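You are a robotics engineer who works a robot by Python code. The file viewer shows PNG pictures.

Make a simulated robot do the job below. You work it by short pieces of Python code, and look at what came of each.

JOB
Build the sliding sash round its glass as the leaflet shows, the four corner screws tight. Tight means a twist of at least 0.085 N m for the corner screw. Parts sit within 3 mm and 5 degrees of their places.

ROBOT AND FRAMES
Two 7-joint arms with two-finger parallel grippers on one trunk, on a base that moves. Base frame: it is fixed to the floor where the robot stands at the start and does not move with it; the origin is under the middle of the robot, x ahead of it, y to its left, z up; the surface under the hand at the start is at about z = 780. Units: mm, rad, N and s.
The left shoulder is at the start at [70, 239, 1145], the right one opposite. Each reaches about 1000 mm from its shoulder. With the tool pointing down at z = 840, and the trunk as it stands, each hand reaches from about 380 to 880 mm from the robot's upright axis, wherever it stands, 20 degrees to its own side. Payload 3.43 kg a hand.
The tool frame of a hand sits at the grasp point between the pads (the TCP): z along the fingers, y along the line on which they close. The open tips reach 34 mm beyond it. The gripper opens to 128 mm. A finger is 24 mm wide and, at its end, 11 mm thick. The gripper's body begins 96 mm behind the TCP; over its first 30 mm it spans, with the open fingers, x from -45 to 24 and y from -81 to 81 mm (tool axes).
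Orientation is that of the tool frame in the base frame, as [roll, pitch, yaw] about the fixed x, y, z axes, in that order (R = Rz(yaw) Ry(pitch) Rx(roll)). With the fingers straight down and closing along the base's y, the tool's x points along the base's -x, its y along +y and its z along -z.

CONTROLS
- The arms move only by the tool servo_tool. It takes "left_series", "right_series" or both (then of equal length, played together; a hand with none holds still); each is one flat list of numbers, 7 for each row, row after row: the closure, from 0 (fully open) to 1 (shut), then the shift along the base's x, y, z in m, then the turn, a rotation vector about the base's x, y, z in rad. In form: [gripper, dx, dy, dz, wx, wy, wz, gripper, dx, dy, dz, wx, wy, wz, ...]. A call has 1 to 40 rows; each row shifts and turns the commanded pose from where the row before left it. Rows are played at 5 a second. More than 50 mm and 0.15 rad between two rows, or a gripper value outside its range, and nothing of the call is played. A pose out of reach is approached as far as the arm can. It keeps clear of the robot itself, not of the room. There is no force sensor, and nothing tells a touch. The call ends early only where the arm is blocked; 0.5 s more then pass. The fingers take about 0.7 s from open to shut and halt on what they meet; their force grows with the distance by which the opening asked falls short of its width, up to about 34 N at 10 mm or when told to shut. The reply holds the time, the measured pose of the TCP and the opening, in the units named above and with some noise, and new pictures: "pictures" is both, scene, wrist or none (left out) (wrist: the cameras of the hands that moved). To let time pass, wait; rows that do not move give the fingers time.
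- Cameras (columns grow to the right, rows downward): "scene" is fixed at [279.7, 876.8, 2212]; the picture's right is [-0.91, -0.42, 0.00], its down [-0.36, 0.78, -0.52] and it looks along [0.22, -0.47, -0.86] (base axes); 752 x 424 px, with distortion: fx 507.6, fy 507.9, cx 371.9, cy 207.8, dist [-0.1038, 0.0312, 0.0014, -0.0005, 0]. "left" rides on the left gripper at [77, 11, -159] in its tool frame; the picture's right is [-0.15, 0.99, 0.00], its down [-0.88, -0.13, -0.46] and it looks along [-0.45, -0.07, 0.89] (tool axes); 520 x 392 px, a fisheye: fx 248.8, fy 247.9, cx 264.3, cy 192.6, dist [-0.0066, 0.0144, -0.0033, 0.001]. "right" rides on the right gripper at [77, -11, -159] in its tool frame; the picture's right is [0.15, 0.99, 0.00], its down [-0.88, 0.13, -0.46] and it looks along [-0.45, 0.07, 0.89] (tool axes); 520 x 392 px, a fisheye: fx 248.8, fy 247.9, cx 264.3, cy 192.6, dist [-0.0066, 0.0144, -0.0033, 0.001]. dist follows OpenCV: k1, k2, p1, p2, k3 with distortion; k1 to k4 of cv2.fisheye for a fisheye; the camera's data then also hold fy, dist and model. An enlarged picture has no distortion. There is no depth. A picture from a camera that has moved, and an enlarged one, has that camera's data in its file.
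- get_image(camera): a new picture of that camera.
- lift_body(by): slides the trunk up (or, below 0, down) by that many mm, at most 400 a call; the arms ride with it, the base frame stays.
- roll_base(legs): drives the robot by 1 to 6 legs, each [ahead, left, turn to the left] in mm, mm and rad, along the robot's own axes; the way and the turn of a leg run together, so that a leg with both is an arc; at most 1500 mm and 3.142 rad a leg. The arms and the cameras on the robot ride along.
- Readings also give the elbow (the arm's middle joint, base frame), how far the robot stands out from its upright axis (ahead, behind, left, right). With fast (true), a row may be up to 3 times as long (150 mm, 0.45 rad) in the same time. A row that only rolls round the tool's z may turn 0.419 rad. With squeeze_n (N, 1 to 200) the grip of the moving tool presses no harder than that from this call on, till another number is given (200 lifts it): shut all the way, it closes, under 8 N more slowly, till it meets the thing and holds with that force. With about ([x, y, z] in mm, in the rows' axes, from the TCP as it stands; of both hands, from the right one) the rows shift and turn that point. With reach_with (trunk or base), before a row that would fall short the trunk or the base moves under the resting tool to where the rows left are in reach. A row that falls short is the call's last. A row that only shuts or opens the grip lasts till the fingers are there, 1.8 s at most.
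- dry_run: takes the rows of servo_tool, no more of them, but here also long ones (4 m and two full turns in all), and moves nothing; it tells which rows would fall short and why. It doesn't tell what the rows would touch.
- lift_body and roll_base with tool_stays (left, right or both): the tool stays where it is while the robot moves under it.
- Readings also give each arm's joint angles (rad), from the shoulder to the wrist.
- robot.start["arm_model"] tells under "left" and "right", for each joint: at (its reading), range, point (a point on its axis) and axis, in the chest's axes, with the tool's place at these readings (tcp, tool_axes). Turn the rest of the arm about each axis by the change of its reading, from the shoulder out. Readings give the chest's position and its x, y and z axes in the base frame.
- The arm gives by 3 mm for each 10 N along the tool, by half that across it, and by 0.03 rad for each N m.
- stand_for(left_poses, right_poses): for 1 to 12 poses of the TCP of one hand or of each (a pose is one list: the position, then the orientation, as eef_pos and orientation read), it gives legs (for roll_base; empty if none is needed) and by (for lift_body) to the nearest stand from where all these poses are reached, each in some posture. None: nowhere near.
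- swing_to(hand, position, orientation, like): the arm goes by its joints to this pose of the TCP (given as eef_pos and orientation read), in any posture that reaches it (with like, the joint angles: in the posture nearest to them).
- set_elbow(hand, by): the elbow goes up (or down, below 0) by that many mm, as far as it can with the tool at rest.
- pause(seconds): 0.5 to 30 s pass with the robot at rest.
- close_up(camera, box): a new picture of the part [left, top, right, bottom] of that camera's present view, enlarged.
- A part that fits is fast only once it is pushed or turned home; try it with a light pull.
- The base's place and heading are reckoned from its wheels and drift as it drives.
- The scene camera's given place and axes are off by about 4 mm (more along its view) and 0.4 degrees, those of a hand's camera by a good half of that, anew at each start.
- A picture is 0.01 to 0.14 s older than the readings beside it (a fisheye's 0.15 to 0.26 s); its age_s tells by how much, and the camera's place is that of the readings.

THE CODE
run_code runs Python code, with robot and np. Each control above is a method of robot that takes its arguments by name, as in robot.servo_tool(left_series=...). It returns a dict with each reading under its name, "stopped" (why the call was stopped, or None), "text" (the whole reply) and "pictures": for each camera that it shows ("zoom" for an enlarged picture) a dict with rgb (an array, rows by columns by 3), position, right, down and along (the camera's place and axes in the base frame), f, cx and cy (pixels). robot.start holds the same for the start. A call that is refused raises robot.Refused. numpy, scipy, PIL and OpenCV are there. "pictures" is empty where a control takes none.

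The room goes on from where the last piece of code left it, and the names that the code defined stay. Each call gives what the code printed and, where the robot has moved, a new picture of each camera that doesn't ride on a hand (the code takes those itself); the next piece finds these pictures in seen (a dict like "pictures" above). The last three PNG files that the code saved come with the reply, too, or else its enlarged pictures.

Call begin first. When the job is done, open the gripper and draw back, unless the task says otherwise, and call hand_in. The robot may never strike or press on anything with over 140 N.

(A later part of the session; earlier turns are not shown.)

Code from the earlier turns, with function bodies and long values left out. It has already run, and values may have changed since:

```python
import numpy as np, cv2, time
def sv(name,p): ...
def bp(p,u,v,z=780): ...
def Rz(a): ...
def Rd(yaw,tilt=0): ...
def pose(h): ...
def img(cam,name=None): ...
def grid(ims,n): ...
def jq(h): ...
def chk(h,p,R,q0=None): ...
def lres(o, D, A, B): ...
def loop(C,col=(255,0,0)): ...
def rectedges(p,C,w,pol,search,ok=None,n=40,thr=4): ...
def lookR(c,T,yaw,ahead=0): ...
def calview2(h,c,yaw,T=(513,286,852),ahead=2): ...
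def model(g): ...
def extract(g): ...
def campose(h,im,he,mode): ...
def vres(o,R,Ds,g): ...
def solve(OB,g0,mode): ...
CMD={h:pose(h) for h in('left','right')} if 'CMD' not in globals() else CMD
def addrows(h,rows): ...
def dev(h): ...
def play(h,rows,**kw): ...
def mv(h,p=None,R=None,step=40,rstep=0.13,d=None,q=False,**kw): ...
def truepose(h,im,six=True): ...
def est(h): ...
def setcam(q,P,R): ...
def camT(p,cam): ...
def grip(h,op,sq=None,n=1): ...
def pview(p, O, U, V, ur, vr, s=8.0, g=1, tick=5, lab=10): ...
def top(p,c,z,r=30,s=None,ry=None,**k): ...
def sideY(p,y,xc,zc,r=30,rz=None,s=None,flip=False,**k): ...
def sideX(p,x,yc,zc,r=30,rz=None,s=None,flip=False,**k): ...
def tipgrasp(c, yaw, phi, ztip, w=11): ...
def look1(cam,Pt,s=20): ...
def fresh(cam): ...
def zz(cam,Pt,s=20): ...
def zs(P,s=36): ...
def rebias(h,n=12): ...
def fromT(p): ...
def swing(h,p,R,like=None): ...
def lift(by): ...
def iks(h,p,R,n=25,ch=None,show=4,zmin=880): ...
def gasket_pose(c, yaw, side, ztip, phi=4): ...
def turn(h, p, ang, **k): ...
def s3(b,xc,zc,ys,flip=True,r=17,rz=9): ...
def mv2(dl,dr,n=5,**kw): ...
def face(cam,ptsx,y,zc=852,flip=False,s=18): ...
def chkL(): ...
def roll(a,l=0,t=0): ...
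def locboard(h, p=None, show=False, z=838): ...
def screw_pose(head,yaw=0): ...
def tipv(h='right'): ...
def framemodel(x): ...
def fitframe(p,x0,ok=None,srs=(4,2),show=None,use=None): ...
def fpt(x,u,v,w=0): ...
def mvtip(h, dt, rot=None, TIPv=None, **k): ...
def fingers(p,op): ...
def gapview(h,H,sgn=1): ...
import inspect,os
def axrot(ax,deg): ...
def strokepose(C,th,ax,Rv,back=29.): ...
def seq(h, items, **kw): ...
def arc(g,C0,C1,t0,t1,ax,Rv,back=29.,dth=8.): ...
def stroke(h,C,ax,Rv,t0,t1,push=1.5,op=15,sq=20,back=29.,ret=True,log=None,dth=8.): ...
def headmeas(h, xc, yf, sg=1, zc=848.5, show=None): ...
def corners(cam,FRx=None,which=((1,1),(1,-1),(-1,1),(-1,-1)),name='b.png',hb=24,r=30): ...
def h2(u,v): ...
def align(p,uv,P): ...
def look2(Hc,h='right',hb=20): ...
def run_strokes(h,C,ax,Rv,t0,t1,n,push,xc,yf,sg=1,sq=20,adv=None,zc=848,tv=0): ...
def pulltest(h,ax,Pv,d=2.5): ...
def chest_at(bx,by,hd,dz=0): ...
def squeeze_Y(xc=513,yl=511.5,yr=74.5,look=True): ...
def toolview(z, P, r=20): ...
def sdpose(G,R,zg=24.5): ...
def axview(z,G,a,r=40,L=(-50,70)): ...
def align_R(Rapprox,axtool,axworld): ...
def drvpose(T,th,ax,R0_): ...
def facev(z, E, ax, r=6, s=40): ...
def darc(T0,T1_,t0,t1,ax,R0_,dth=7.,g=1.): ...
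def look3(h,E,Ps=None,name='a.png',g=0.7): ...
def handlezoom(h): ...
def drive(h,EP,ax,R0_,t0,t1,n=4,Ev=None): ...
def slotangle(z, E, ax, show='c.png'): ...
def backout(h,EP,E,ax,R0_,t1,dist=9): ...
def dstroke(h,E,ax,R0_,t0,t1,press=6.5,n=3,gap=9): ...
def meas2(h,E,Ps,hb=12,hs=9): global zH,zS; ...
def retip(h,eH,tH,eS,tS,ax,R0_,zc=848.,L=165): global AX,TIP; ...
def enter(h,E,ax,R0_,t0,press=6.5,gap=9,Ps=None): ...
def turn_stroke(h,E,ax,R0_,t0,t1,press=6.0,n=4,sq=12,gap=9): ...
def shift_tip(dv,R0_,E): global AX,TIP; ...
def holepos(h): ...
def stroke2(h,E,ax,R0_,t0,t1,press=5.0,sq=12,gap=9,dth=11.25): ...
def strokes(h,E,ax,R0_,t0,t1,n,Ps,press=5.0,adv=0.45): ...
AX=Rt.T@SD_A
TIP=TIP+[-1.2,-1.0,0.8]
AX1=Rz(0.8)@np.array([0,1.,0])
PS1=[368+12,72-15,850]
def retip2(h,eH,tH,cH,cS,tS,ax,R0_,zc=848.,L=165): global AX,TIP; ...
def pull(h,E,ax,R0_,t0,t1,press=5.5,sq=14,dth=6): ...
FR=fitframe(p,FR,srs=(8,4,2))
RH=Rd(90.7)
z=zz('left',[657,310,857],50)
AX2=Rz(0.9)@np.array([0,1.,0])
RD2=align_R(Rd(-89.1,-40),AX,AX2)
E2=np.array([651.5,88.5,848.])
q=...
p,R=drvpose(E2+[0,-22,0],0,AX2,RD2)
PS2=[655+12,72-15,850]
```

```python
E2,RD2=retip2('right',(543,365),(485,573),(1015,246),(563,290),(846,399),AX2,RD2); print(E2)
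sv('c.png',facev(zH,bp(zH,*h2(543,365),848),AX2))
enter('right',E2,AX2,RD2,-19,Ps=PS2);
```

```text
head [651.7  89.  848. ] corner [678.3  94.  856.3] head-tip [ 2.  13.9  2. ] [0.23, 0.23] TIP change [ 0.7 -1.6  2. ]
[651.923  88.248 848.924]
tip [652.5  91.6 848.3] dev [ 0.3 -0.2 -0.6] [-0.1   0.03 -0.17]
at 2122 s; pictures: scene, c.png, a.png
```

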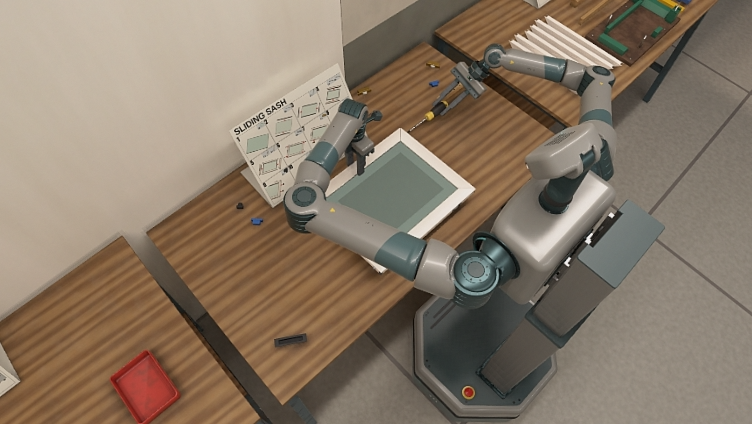

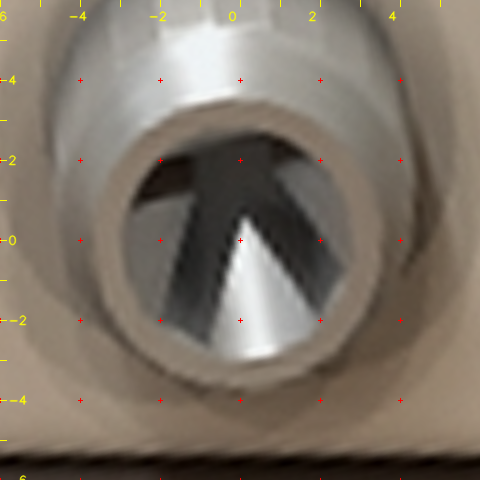

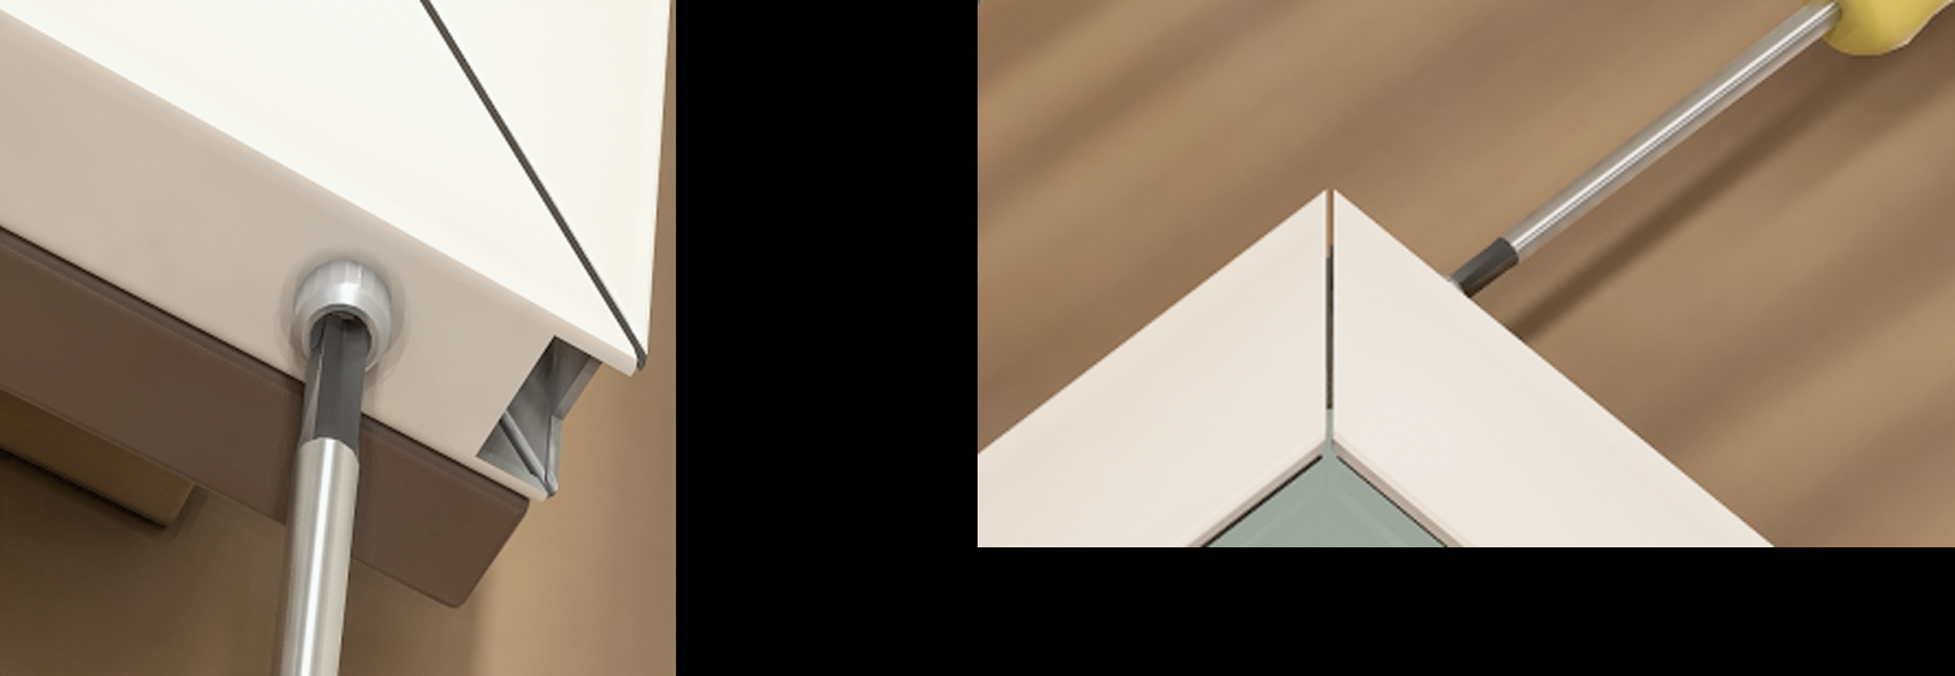

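```python
st=stroke2('right',E2,AX2,RD2,-19,43,press=6.3)
```

```text
right opening 32.9
twist0 -0.04 [(-9, 0.16, 33.0, -2.1), (2, -0.19, 33.1, -3.4), (12, -0.13, 33.1, -1.3), (22, 0.08, 33.1, -1.7), (33, -0.16, 33.1, -1.7), (43, -0.05, 33.1, -2.6)] 
right opening 32.9
at 2139 s; pictures: scene, b.png, a.png
```

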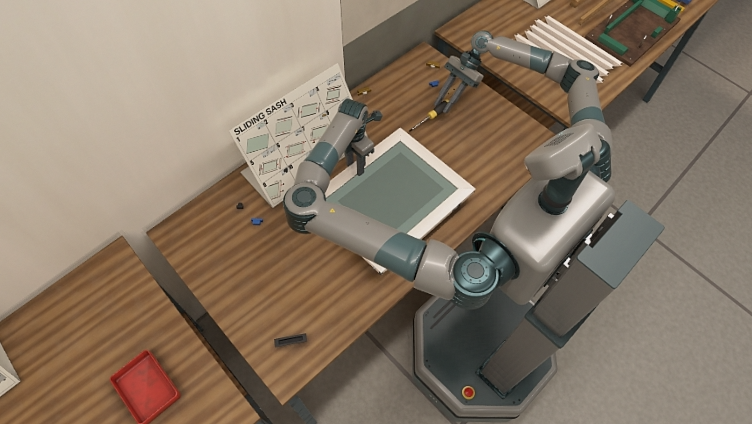

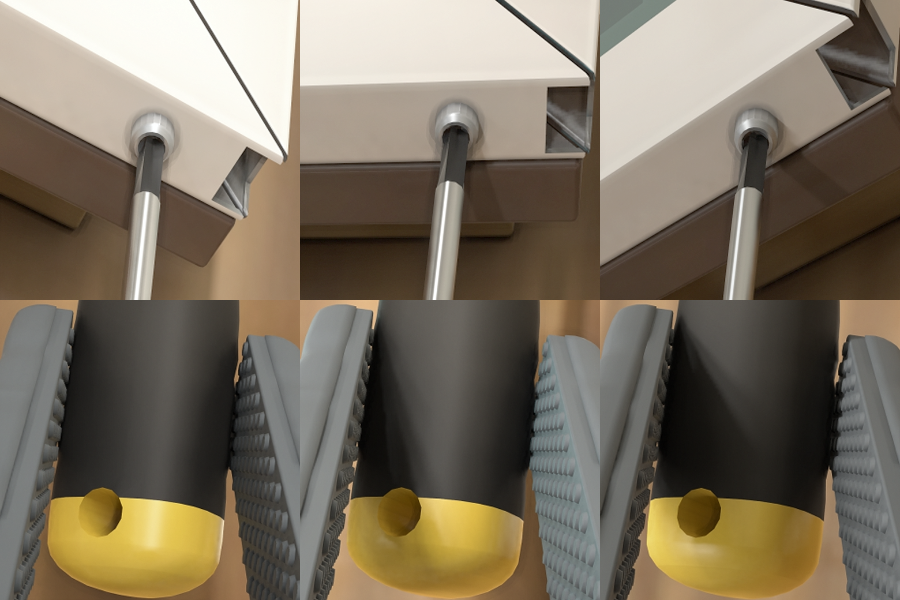

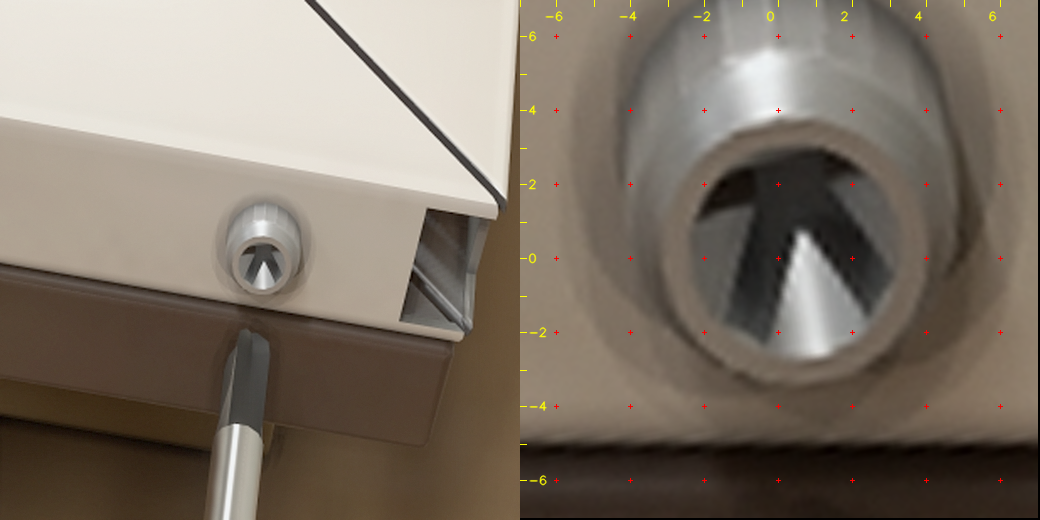

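```python
enter('right',E2+[0.3,0,0],AX2,RD2,-36,Ps=PS2); os.rename('a.png','c.png')
st=stroke2('right',E2+[0.3,0,0],AX2,RD2,-36,43,press=6.5)
```

```text
tip [652.7  92.  848.2] dev [-0.7  0.6 -0.9] [-0.07 -0.05 -0.39]
right opening 33.1
twist0 0.33 [(-26, 0.25, 33.1, -1.4), (-16, -0.13, 33.1, -1.3), (-6, -0.21, 33.1, -1.4), (4, -0.22, 33.1, -1.4), (13, -0.4, 33.0, -1.7), (23, 0.01, 33.0, -1.5), (33, -0.14, 33.0, -0.6), (43, -0.29, 33.0, -1.6)] 
right opening 32.7
at 2164 s; pictures: scene, c.png, b.png, a.png
```

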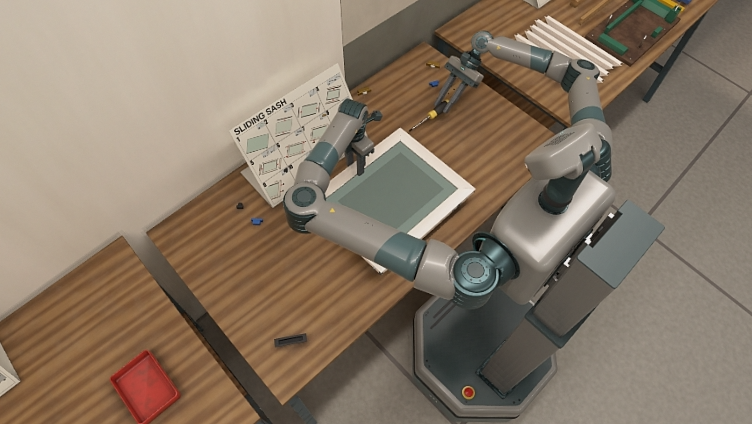

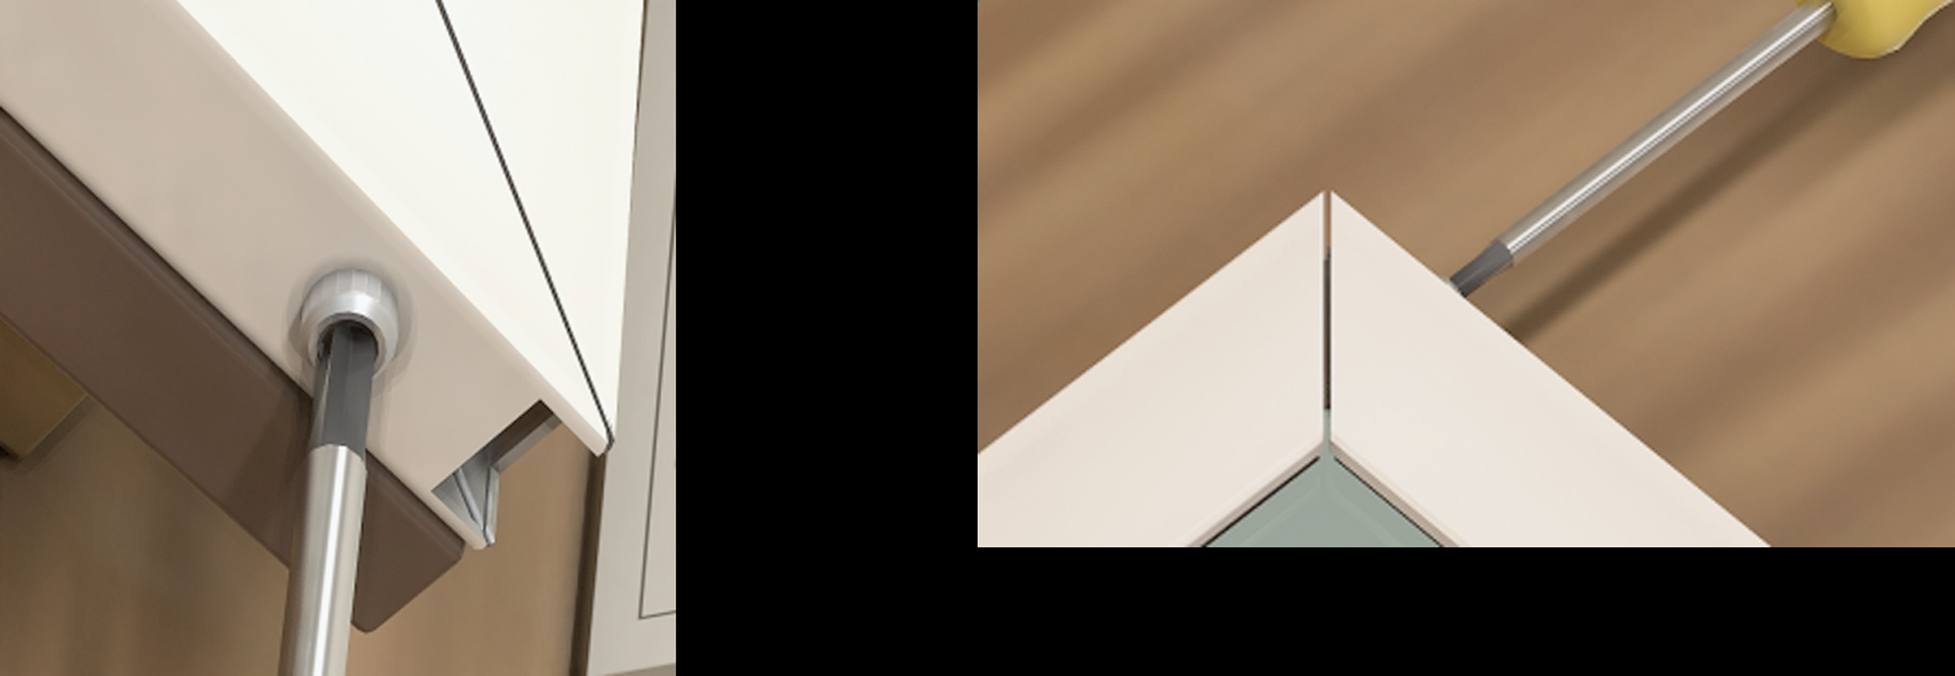

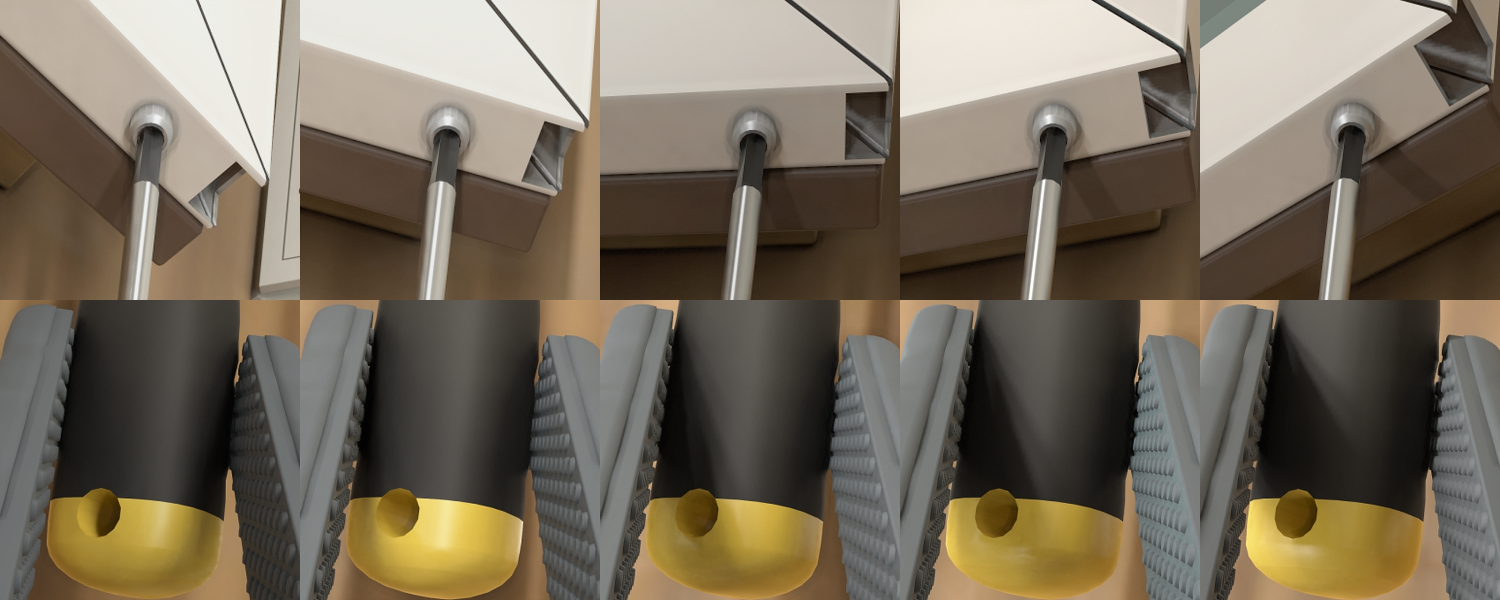

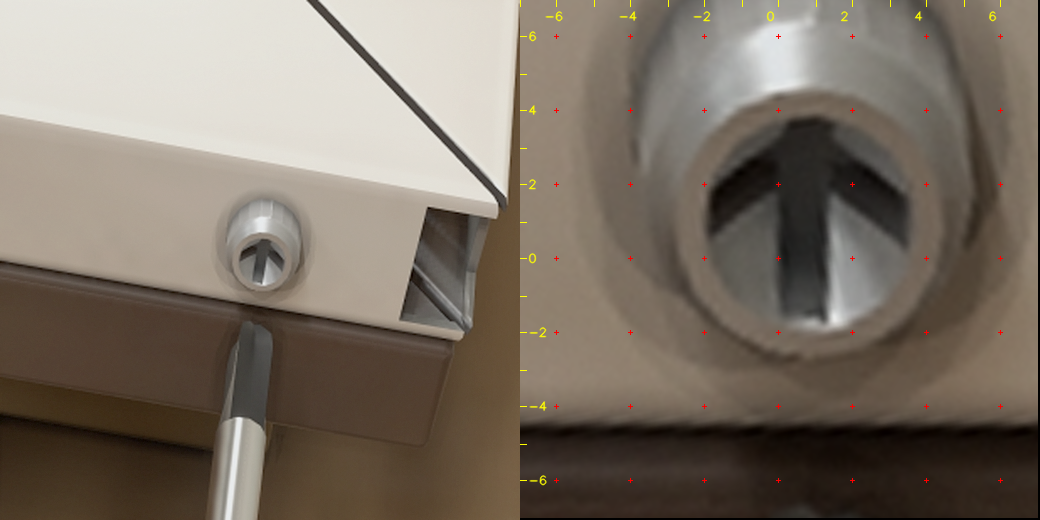

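```python
E2=E2+[0.4,0.8,0]
E2,st=strokes('right',E2,AX2,RD2,-52,43,2,PS2,press=6.3); print(st,dev('left'))
```

```text
tip [653.7  93.3 848. ] dev [ 0.7  1.3 -1. ] [-0.16 -0.12 -0.4 ]
right opening 32.8
twist0 -0.05 [(-41, -0.21, 32.8, -1.5), (-31, 0.03, 32.8, -1.7), (-20, -0.34, 32.8, -0.1), (-10, -0.16, 32.8, -1.2), (1, -0.13, 32.8, -0.1), (11, -0.13, 32.8, -1.3), (22, -0.24, 32.8, -0.5), (32, -0.52, 32.8, -0.6), (43, -0.18, 32.8, -0.9)] 
right opening 32.5
tip [654.   92.2 847.5] dev [ 0.5 -1.1 -1.7] [-0.17 -0.   -0.59]
right opening 32.7
twist0 -0.06 [(-41, -0.19, 32.7, -1.5), (-31, -0.45, 32.7, -1.3), (-20, -0.53, 32.7, -0.9), (-10, -0.3, 32.7, -1.6), (1, -0.22, 32.7, -0.0), (11, -0.31, 32.7, 0.0), (22, -0.39, 32.7, -0.2), (32, -0.27, 32.7, -0.1), (43, -0.21, 32.7, 0.1)] 
right opening 32.5
False (array([ 1.325, -1.611, -1.1  ]), array([ 0.284,  0.153, -0.052]))
at 2217 s; pictures: scene, b.png, a.png
```

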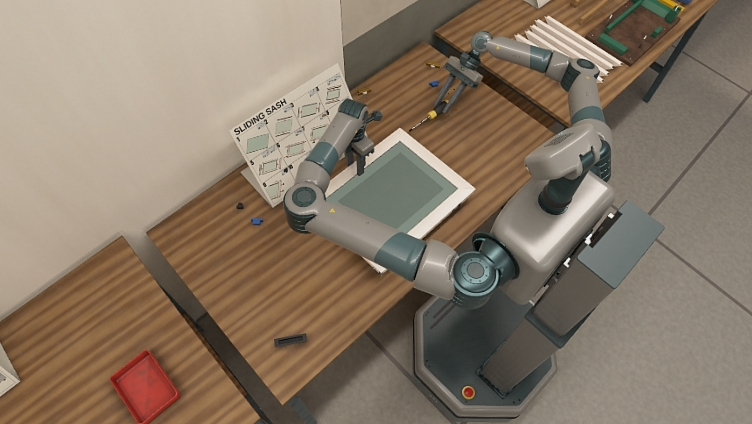

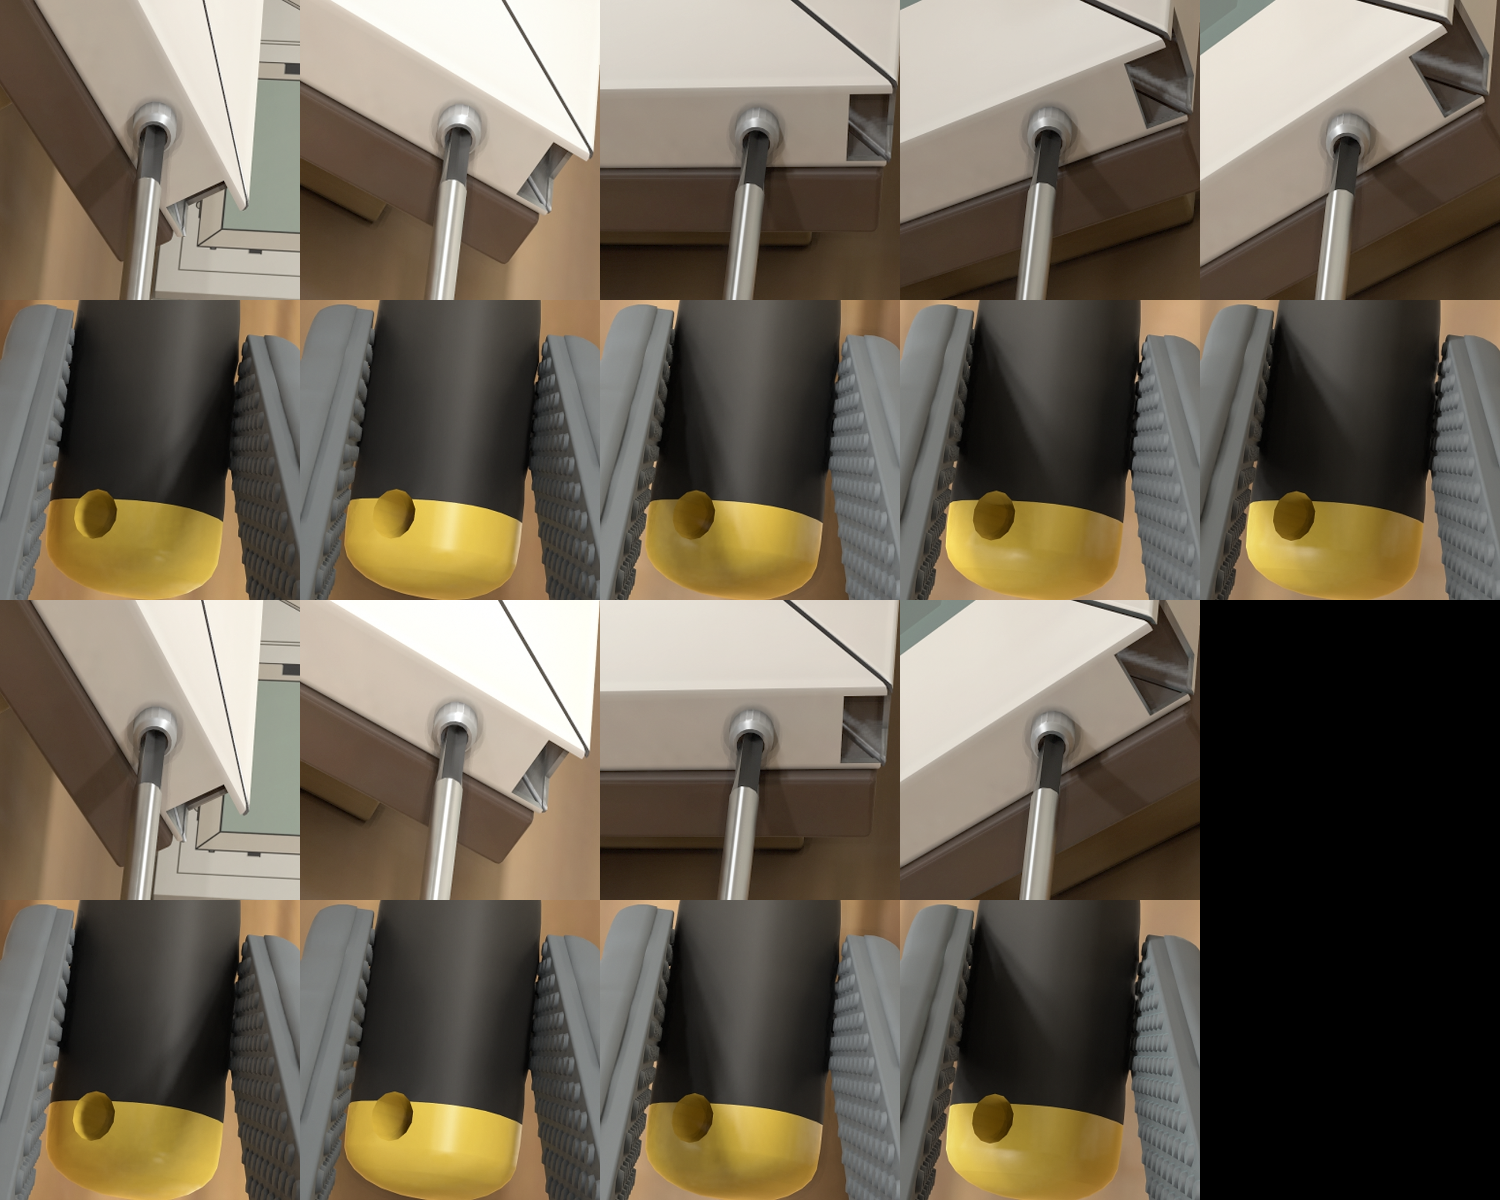

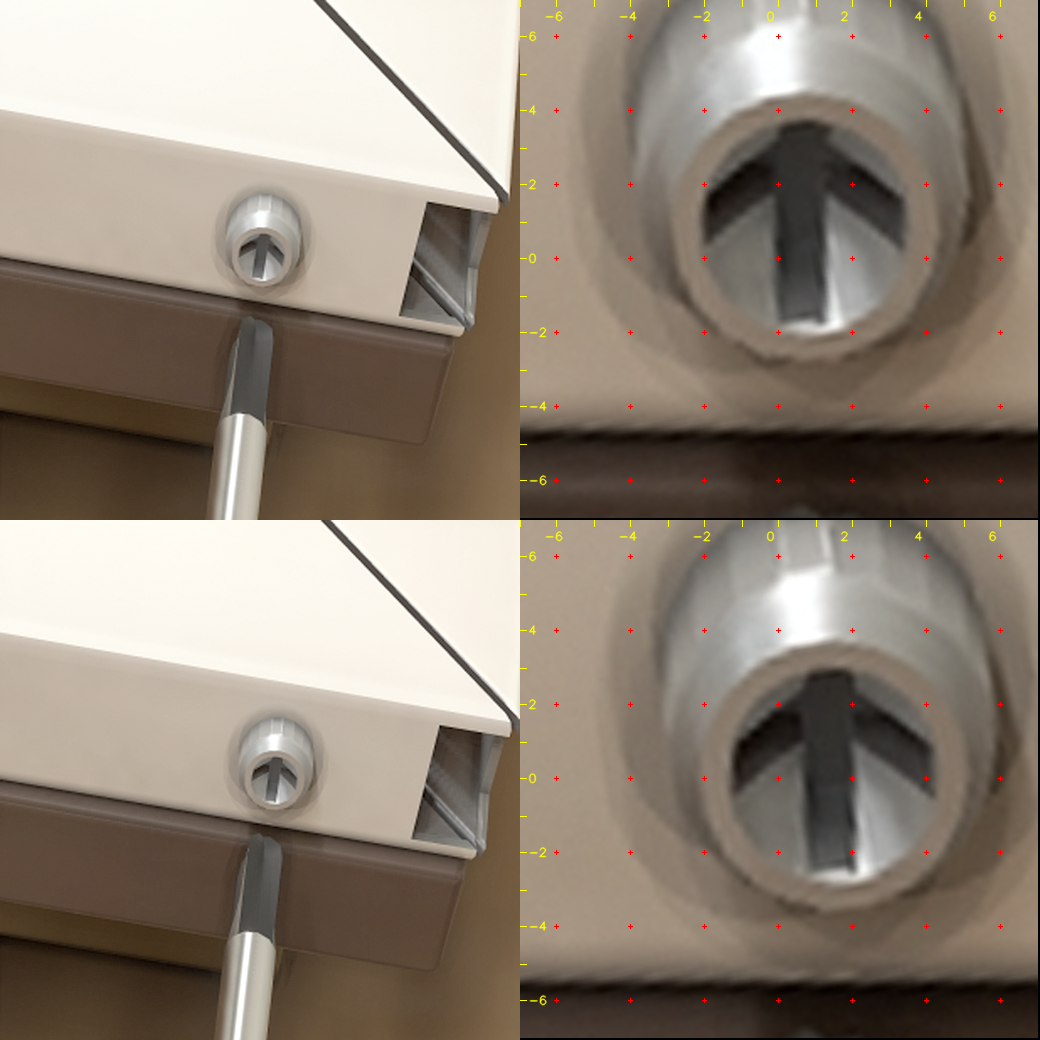

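```python
E2=E2+[0.4,0.8,0]
E2,st=strokes('right',E2,AX2,RD2,-52,43,3,PS2,press=6.3); print(st,dev('left'))
```

```text
tip [652.5  95.3 846.5] dev [-2.6  1.3 -1.3] [-0.36 -0.13 -0.76]
right opening 32.6
twist0 0.05 [(-41, -0.73, 32.9, -0.0), (-31, -0.63, 33.1, 0.6)] STALL
right opening 32.9
True (array([ 1.195, -1.555, -1.1  ]), array([0.226, 0.209, 0.005]))
at 2234 s; pictures: scene, b.png, a.png
```

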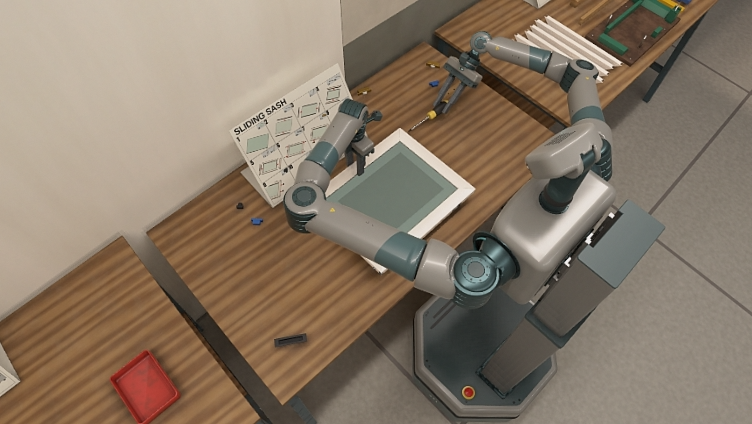

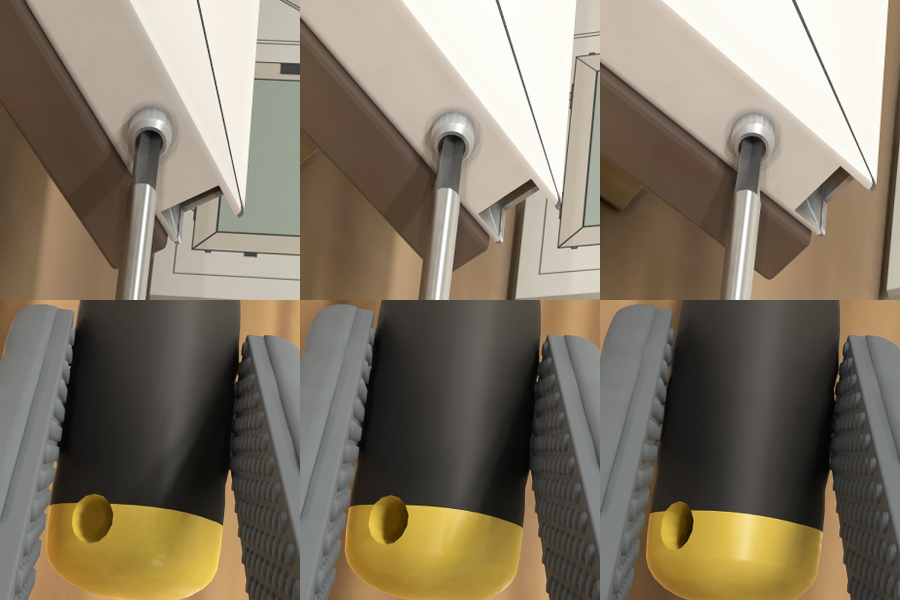

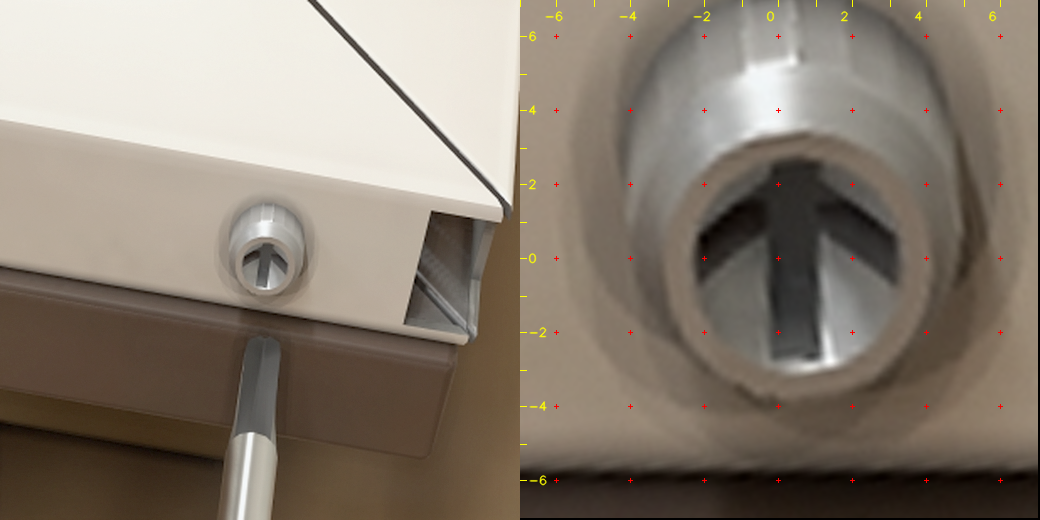

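```python
mv('right',d=[0,-25,0]); mv('right',d=[-60,-10,110])
grip('left',58); mv('left',d=[0,0,50]); mv('left',[600,340,1040],Rd(40)); mv('left',[530,320,1080],Rd(0)); robot.pause(seconds=0.6)
p=img('left'); FR=fitframe(p,FR,srs=(6,3,2))
corners('left')
S0=img('scene'); sv('c.png',grid([zs([660+12,500-15,850],13),zs([660+12,110-15,850],13),zs([360+12,500-15,850],13),zs([360+12,110-15,850],13)],2))
```

```text
right cmd [ 654.4 -126.7  869.2] dev [-1.6  1.4 -2.7] [-0.21 -0.12 -0.01] op 32.9
right cmd [ 594.4 -136.7  979.2] dev [-1.3  2.4 -2.2] [-0.27 -0.16 -0.17] op 32.9
left opening 57.8
left cmd [655.6 320.  938.8] dev [ 2.6  0.7 -1.7] [ 0.23  0.04 -0.05] op 57.8
left cmd [ 600.  340. 1040.] dev [ 0.2 -0.6 -0.1] [ 0.22 -0.12  0.03] op 57.8
left cmd [ 530.  320. 1080.] dev [ 1.2 -1.2 -0.3] [-0.09 -0.29 -0.09] op 57.8
frame [506.43 301.77   0.58 857.32] [(1, 0, 16), (1, 1, 20), (1, 2, 15), (1, 3, 25)] 0.26
at 2242 s; pictures: scene, b.png, c.png
```

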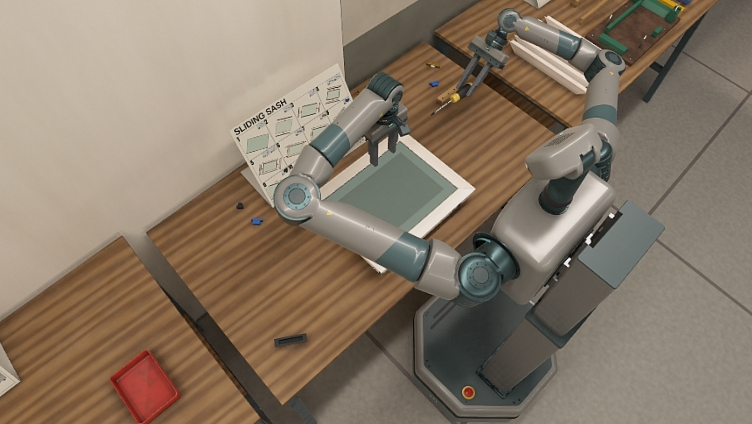

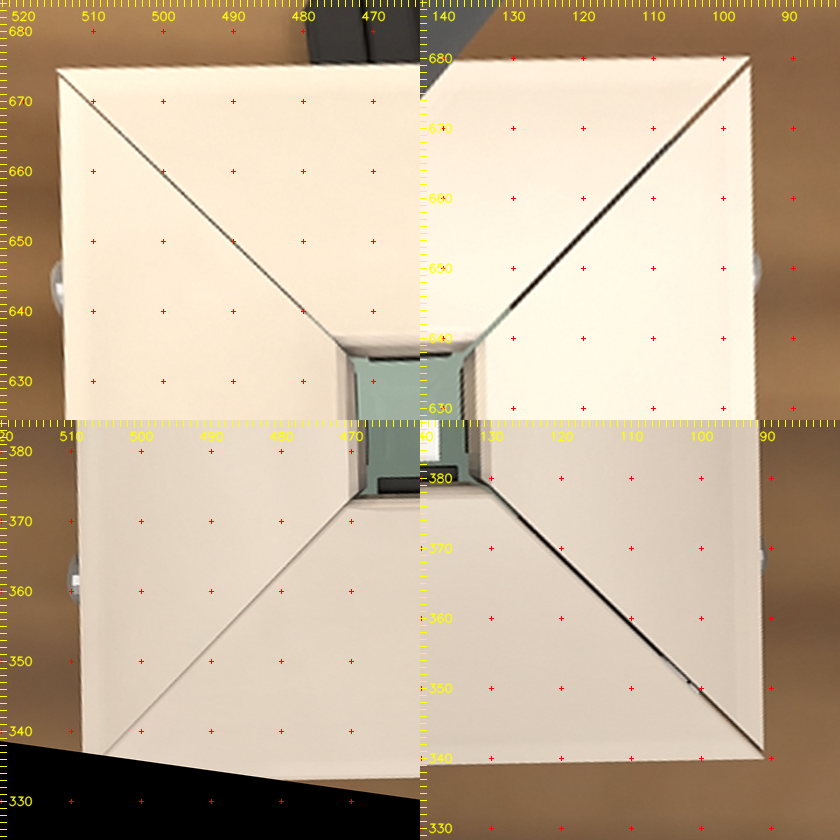

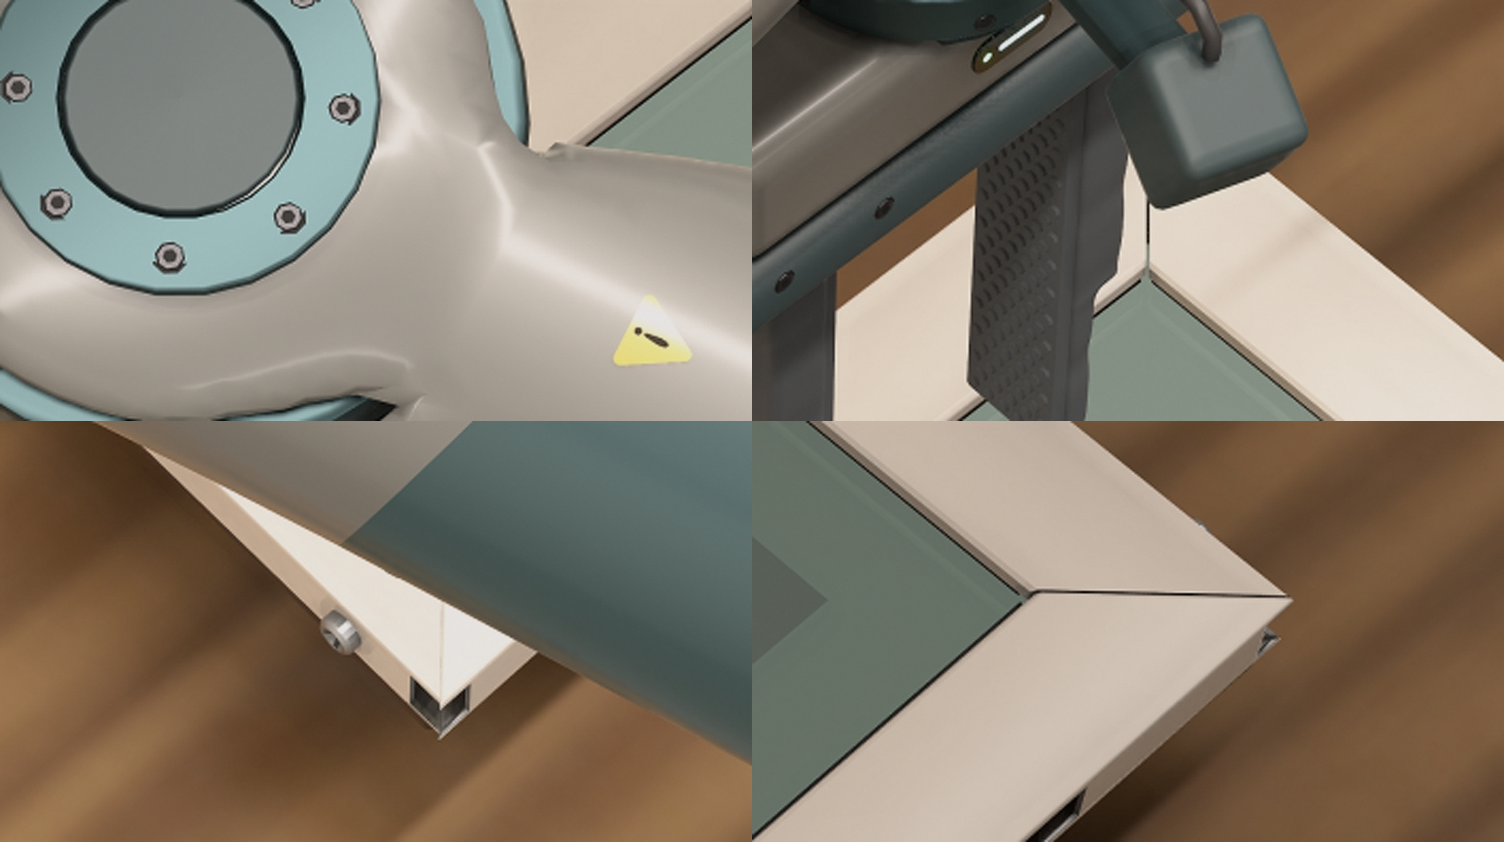

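```python
mv('left',[480,640,1040],Rd(60))
mv('right',[520,-200,980])
roll(-168,120)
CMD['left']=pose('left'); CMD['right']=pose('right'); print(CMD['left'][0],CMD['right'][0])
TIP=TIP-AX*1.5
RD1=align_R(Rd(-89.2,-40),AX,AX1); E1=np.array([368.3,86.5,848.])
p,R=drvpose(E1+[0,-22,0],0,AX1,RD1); mv('right',p+[0,0,40],R); mv('right',p,R); mv('right',d=[0,6,0]); robot.pause(seconds=0.6)
S0=img('scene'); meas2('right',E1,PS1,hb=15)
```

```text
left cmd [ 480.  640. 1040.] dev [ 0.4  1.  -0.7] [-0.02 -0.03 -0.21] op 57.8
right cmd [ 520. -200.  980.] dev [-1.2  2.4 -1.7] [-0.27 -0.12 -0.13] op 32.9
left dev [ 4.67 -4.24  0.3 ] [ 0.02  0.03 -0.89]
right dev [-6.76 -1.81 -2.2 ] [-0.27 -0.12 -0.82]
base [-144.  335.    0.] 1.43
[ 312.295  757.992 1040.3  ] [352.62  -78.935 977.8  ]
right cmd [ 369.5 -117.5  908.3] dev [ 0.2 -1.1  0.5] [-0.1   0.11  0.39] op 32.9
right cmd [ 369.5 -117.5  868.3] dev [0.3 0.3 0.3] [-0.1   0.11  0.39] op 32.9
right cmd [ 369.5 -111.5  868.3] dev [ 0.3  0.5 -1.1] [-0.1   0.03  0.32] op 32.9
model tip [367.7  70.8 847.1]
at 2253 s; pictures: scene, a.png, b.png
```

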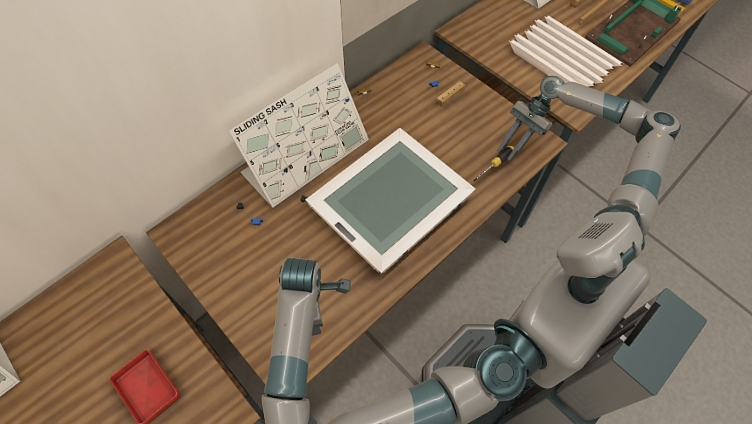

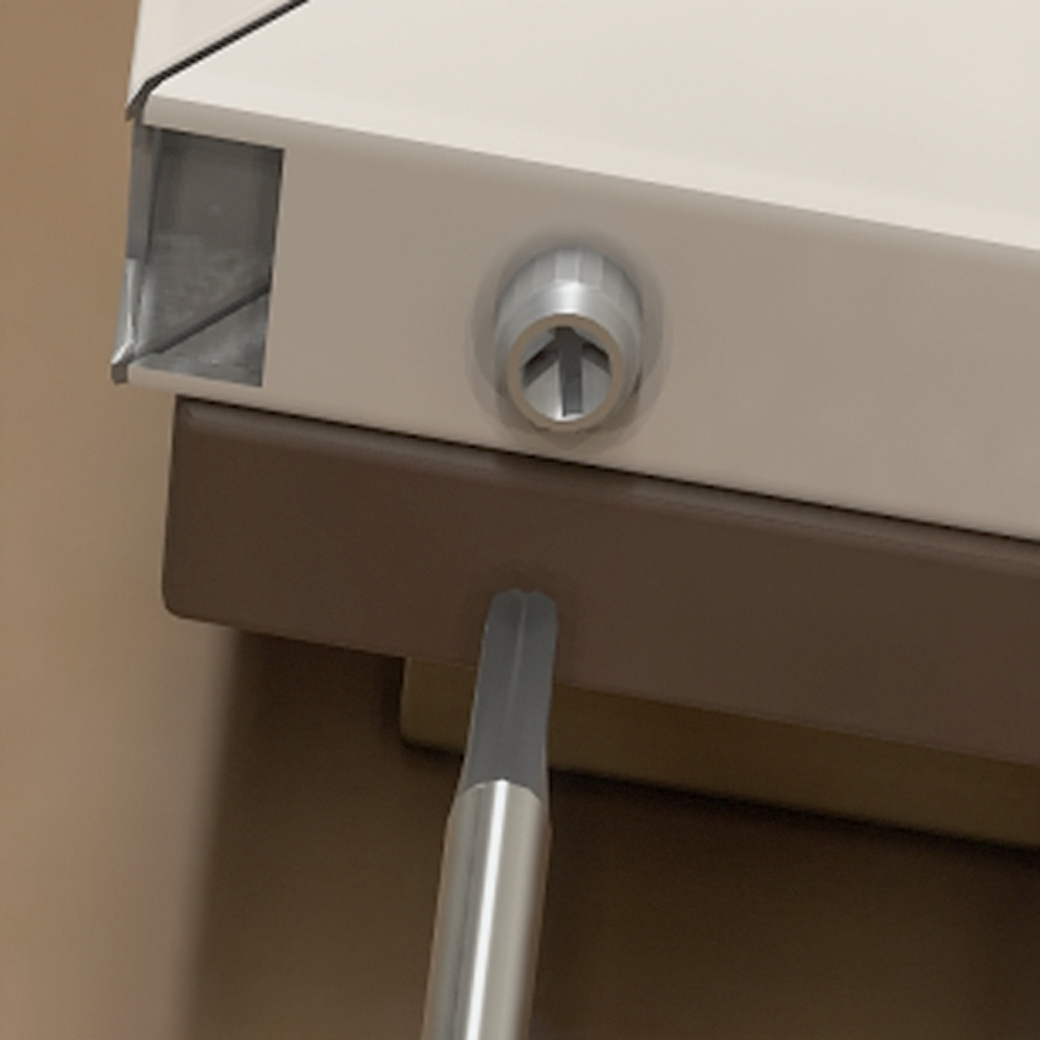

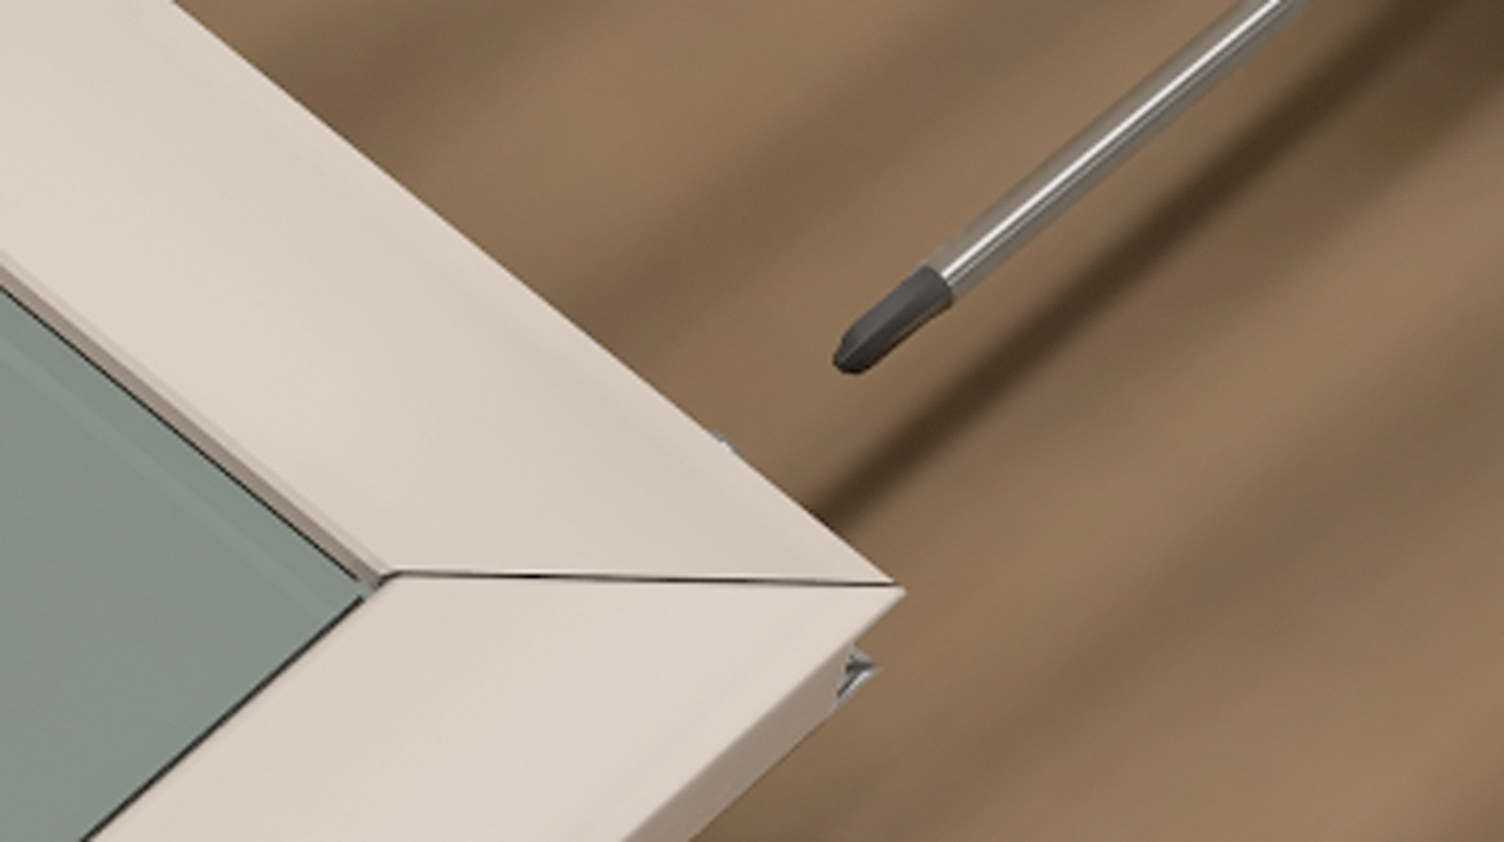

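```python
E1,RD1=retip2('right',(566,372),(522,603),(128,108),(905,589),(844,362),AX1,RD1,zc=848.3); print(E1)
enter('right',E1,AX1,RD1,27,Ps=PS1); os.rename('a.png','c.png')
pull('right',E1,AX1,RD1,27,45,press=4.8)
```

```text
head [370.2  86.7 848.3] corner [342.3  89.4 856.6] head-tip [ 1.3 19.7 -1.6] [0.22, 0.22] TIP change [-1.1  1.2 -4.5]
[370.763  86.451 849.204]
tip [370.4  88.9 850.2] dev [ 0.2 -1.6  1.3] [0.09 0.02 0.18]
right opening 33.1
[(27, 0.02, 33.1, -3.3), (33, 0.06, 33.1, -3.3), (39, -0.62, 33.1, -1.7), (45, -0.75, 33.2, -0.7)] after unwinding -0.06
right opening 32.7
at 2270 s; pictures: scene, c.png, b.png, a.png
```

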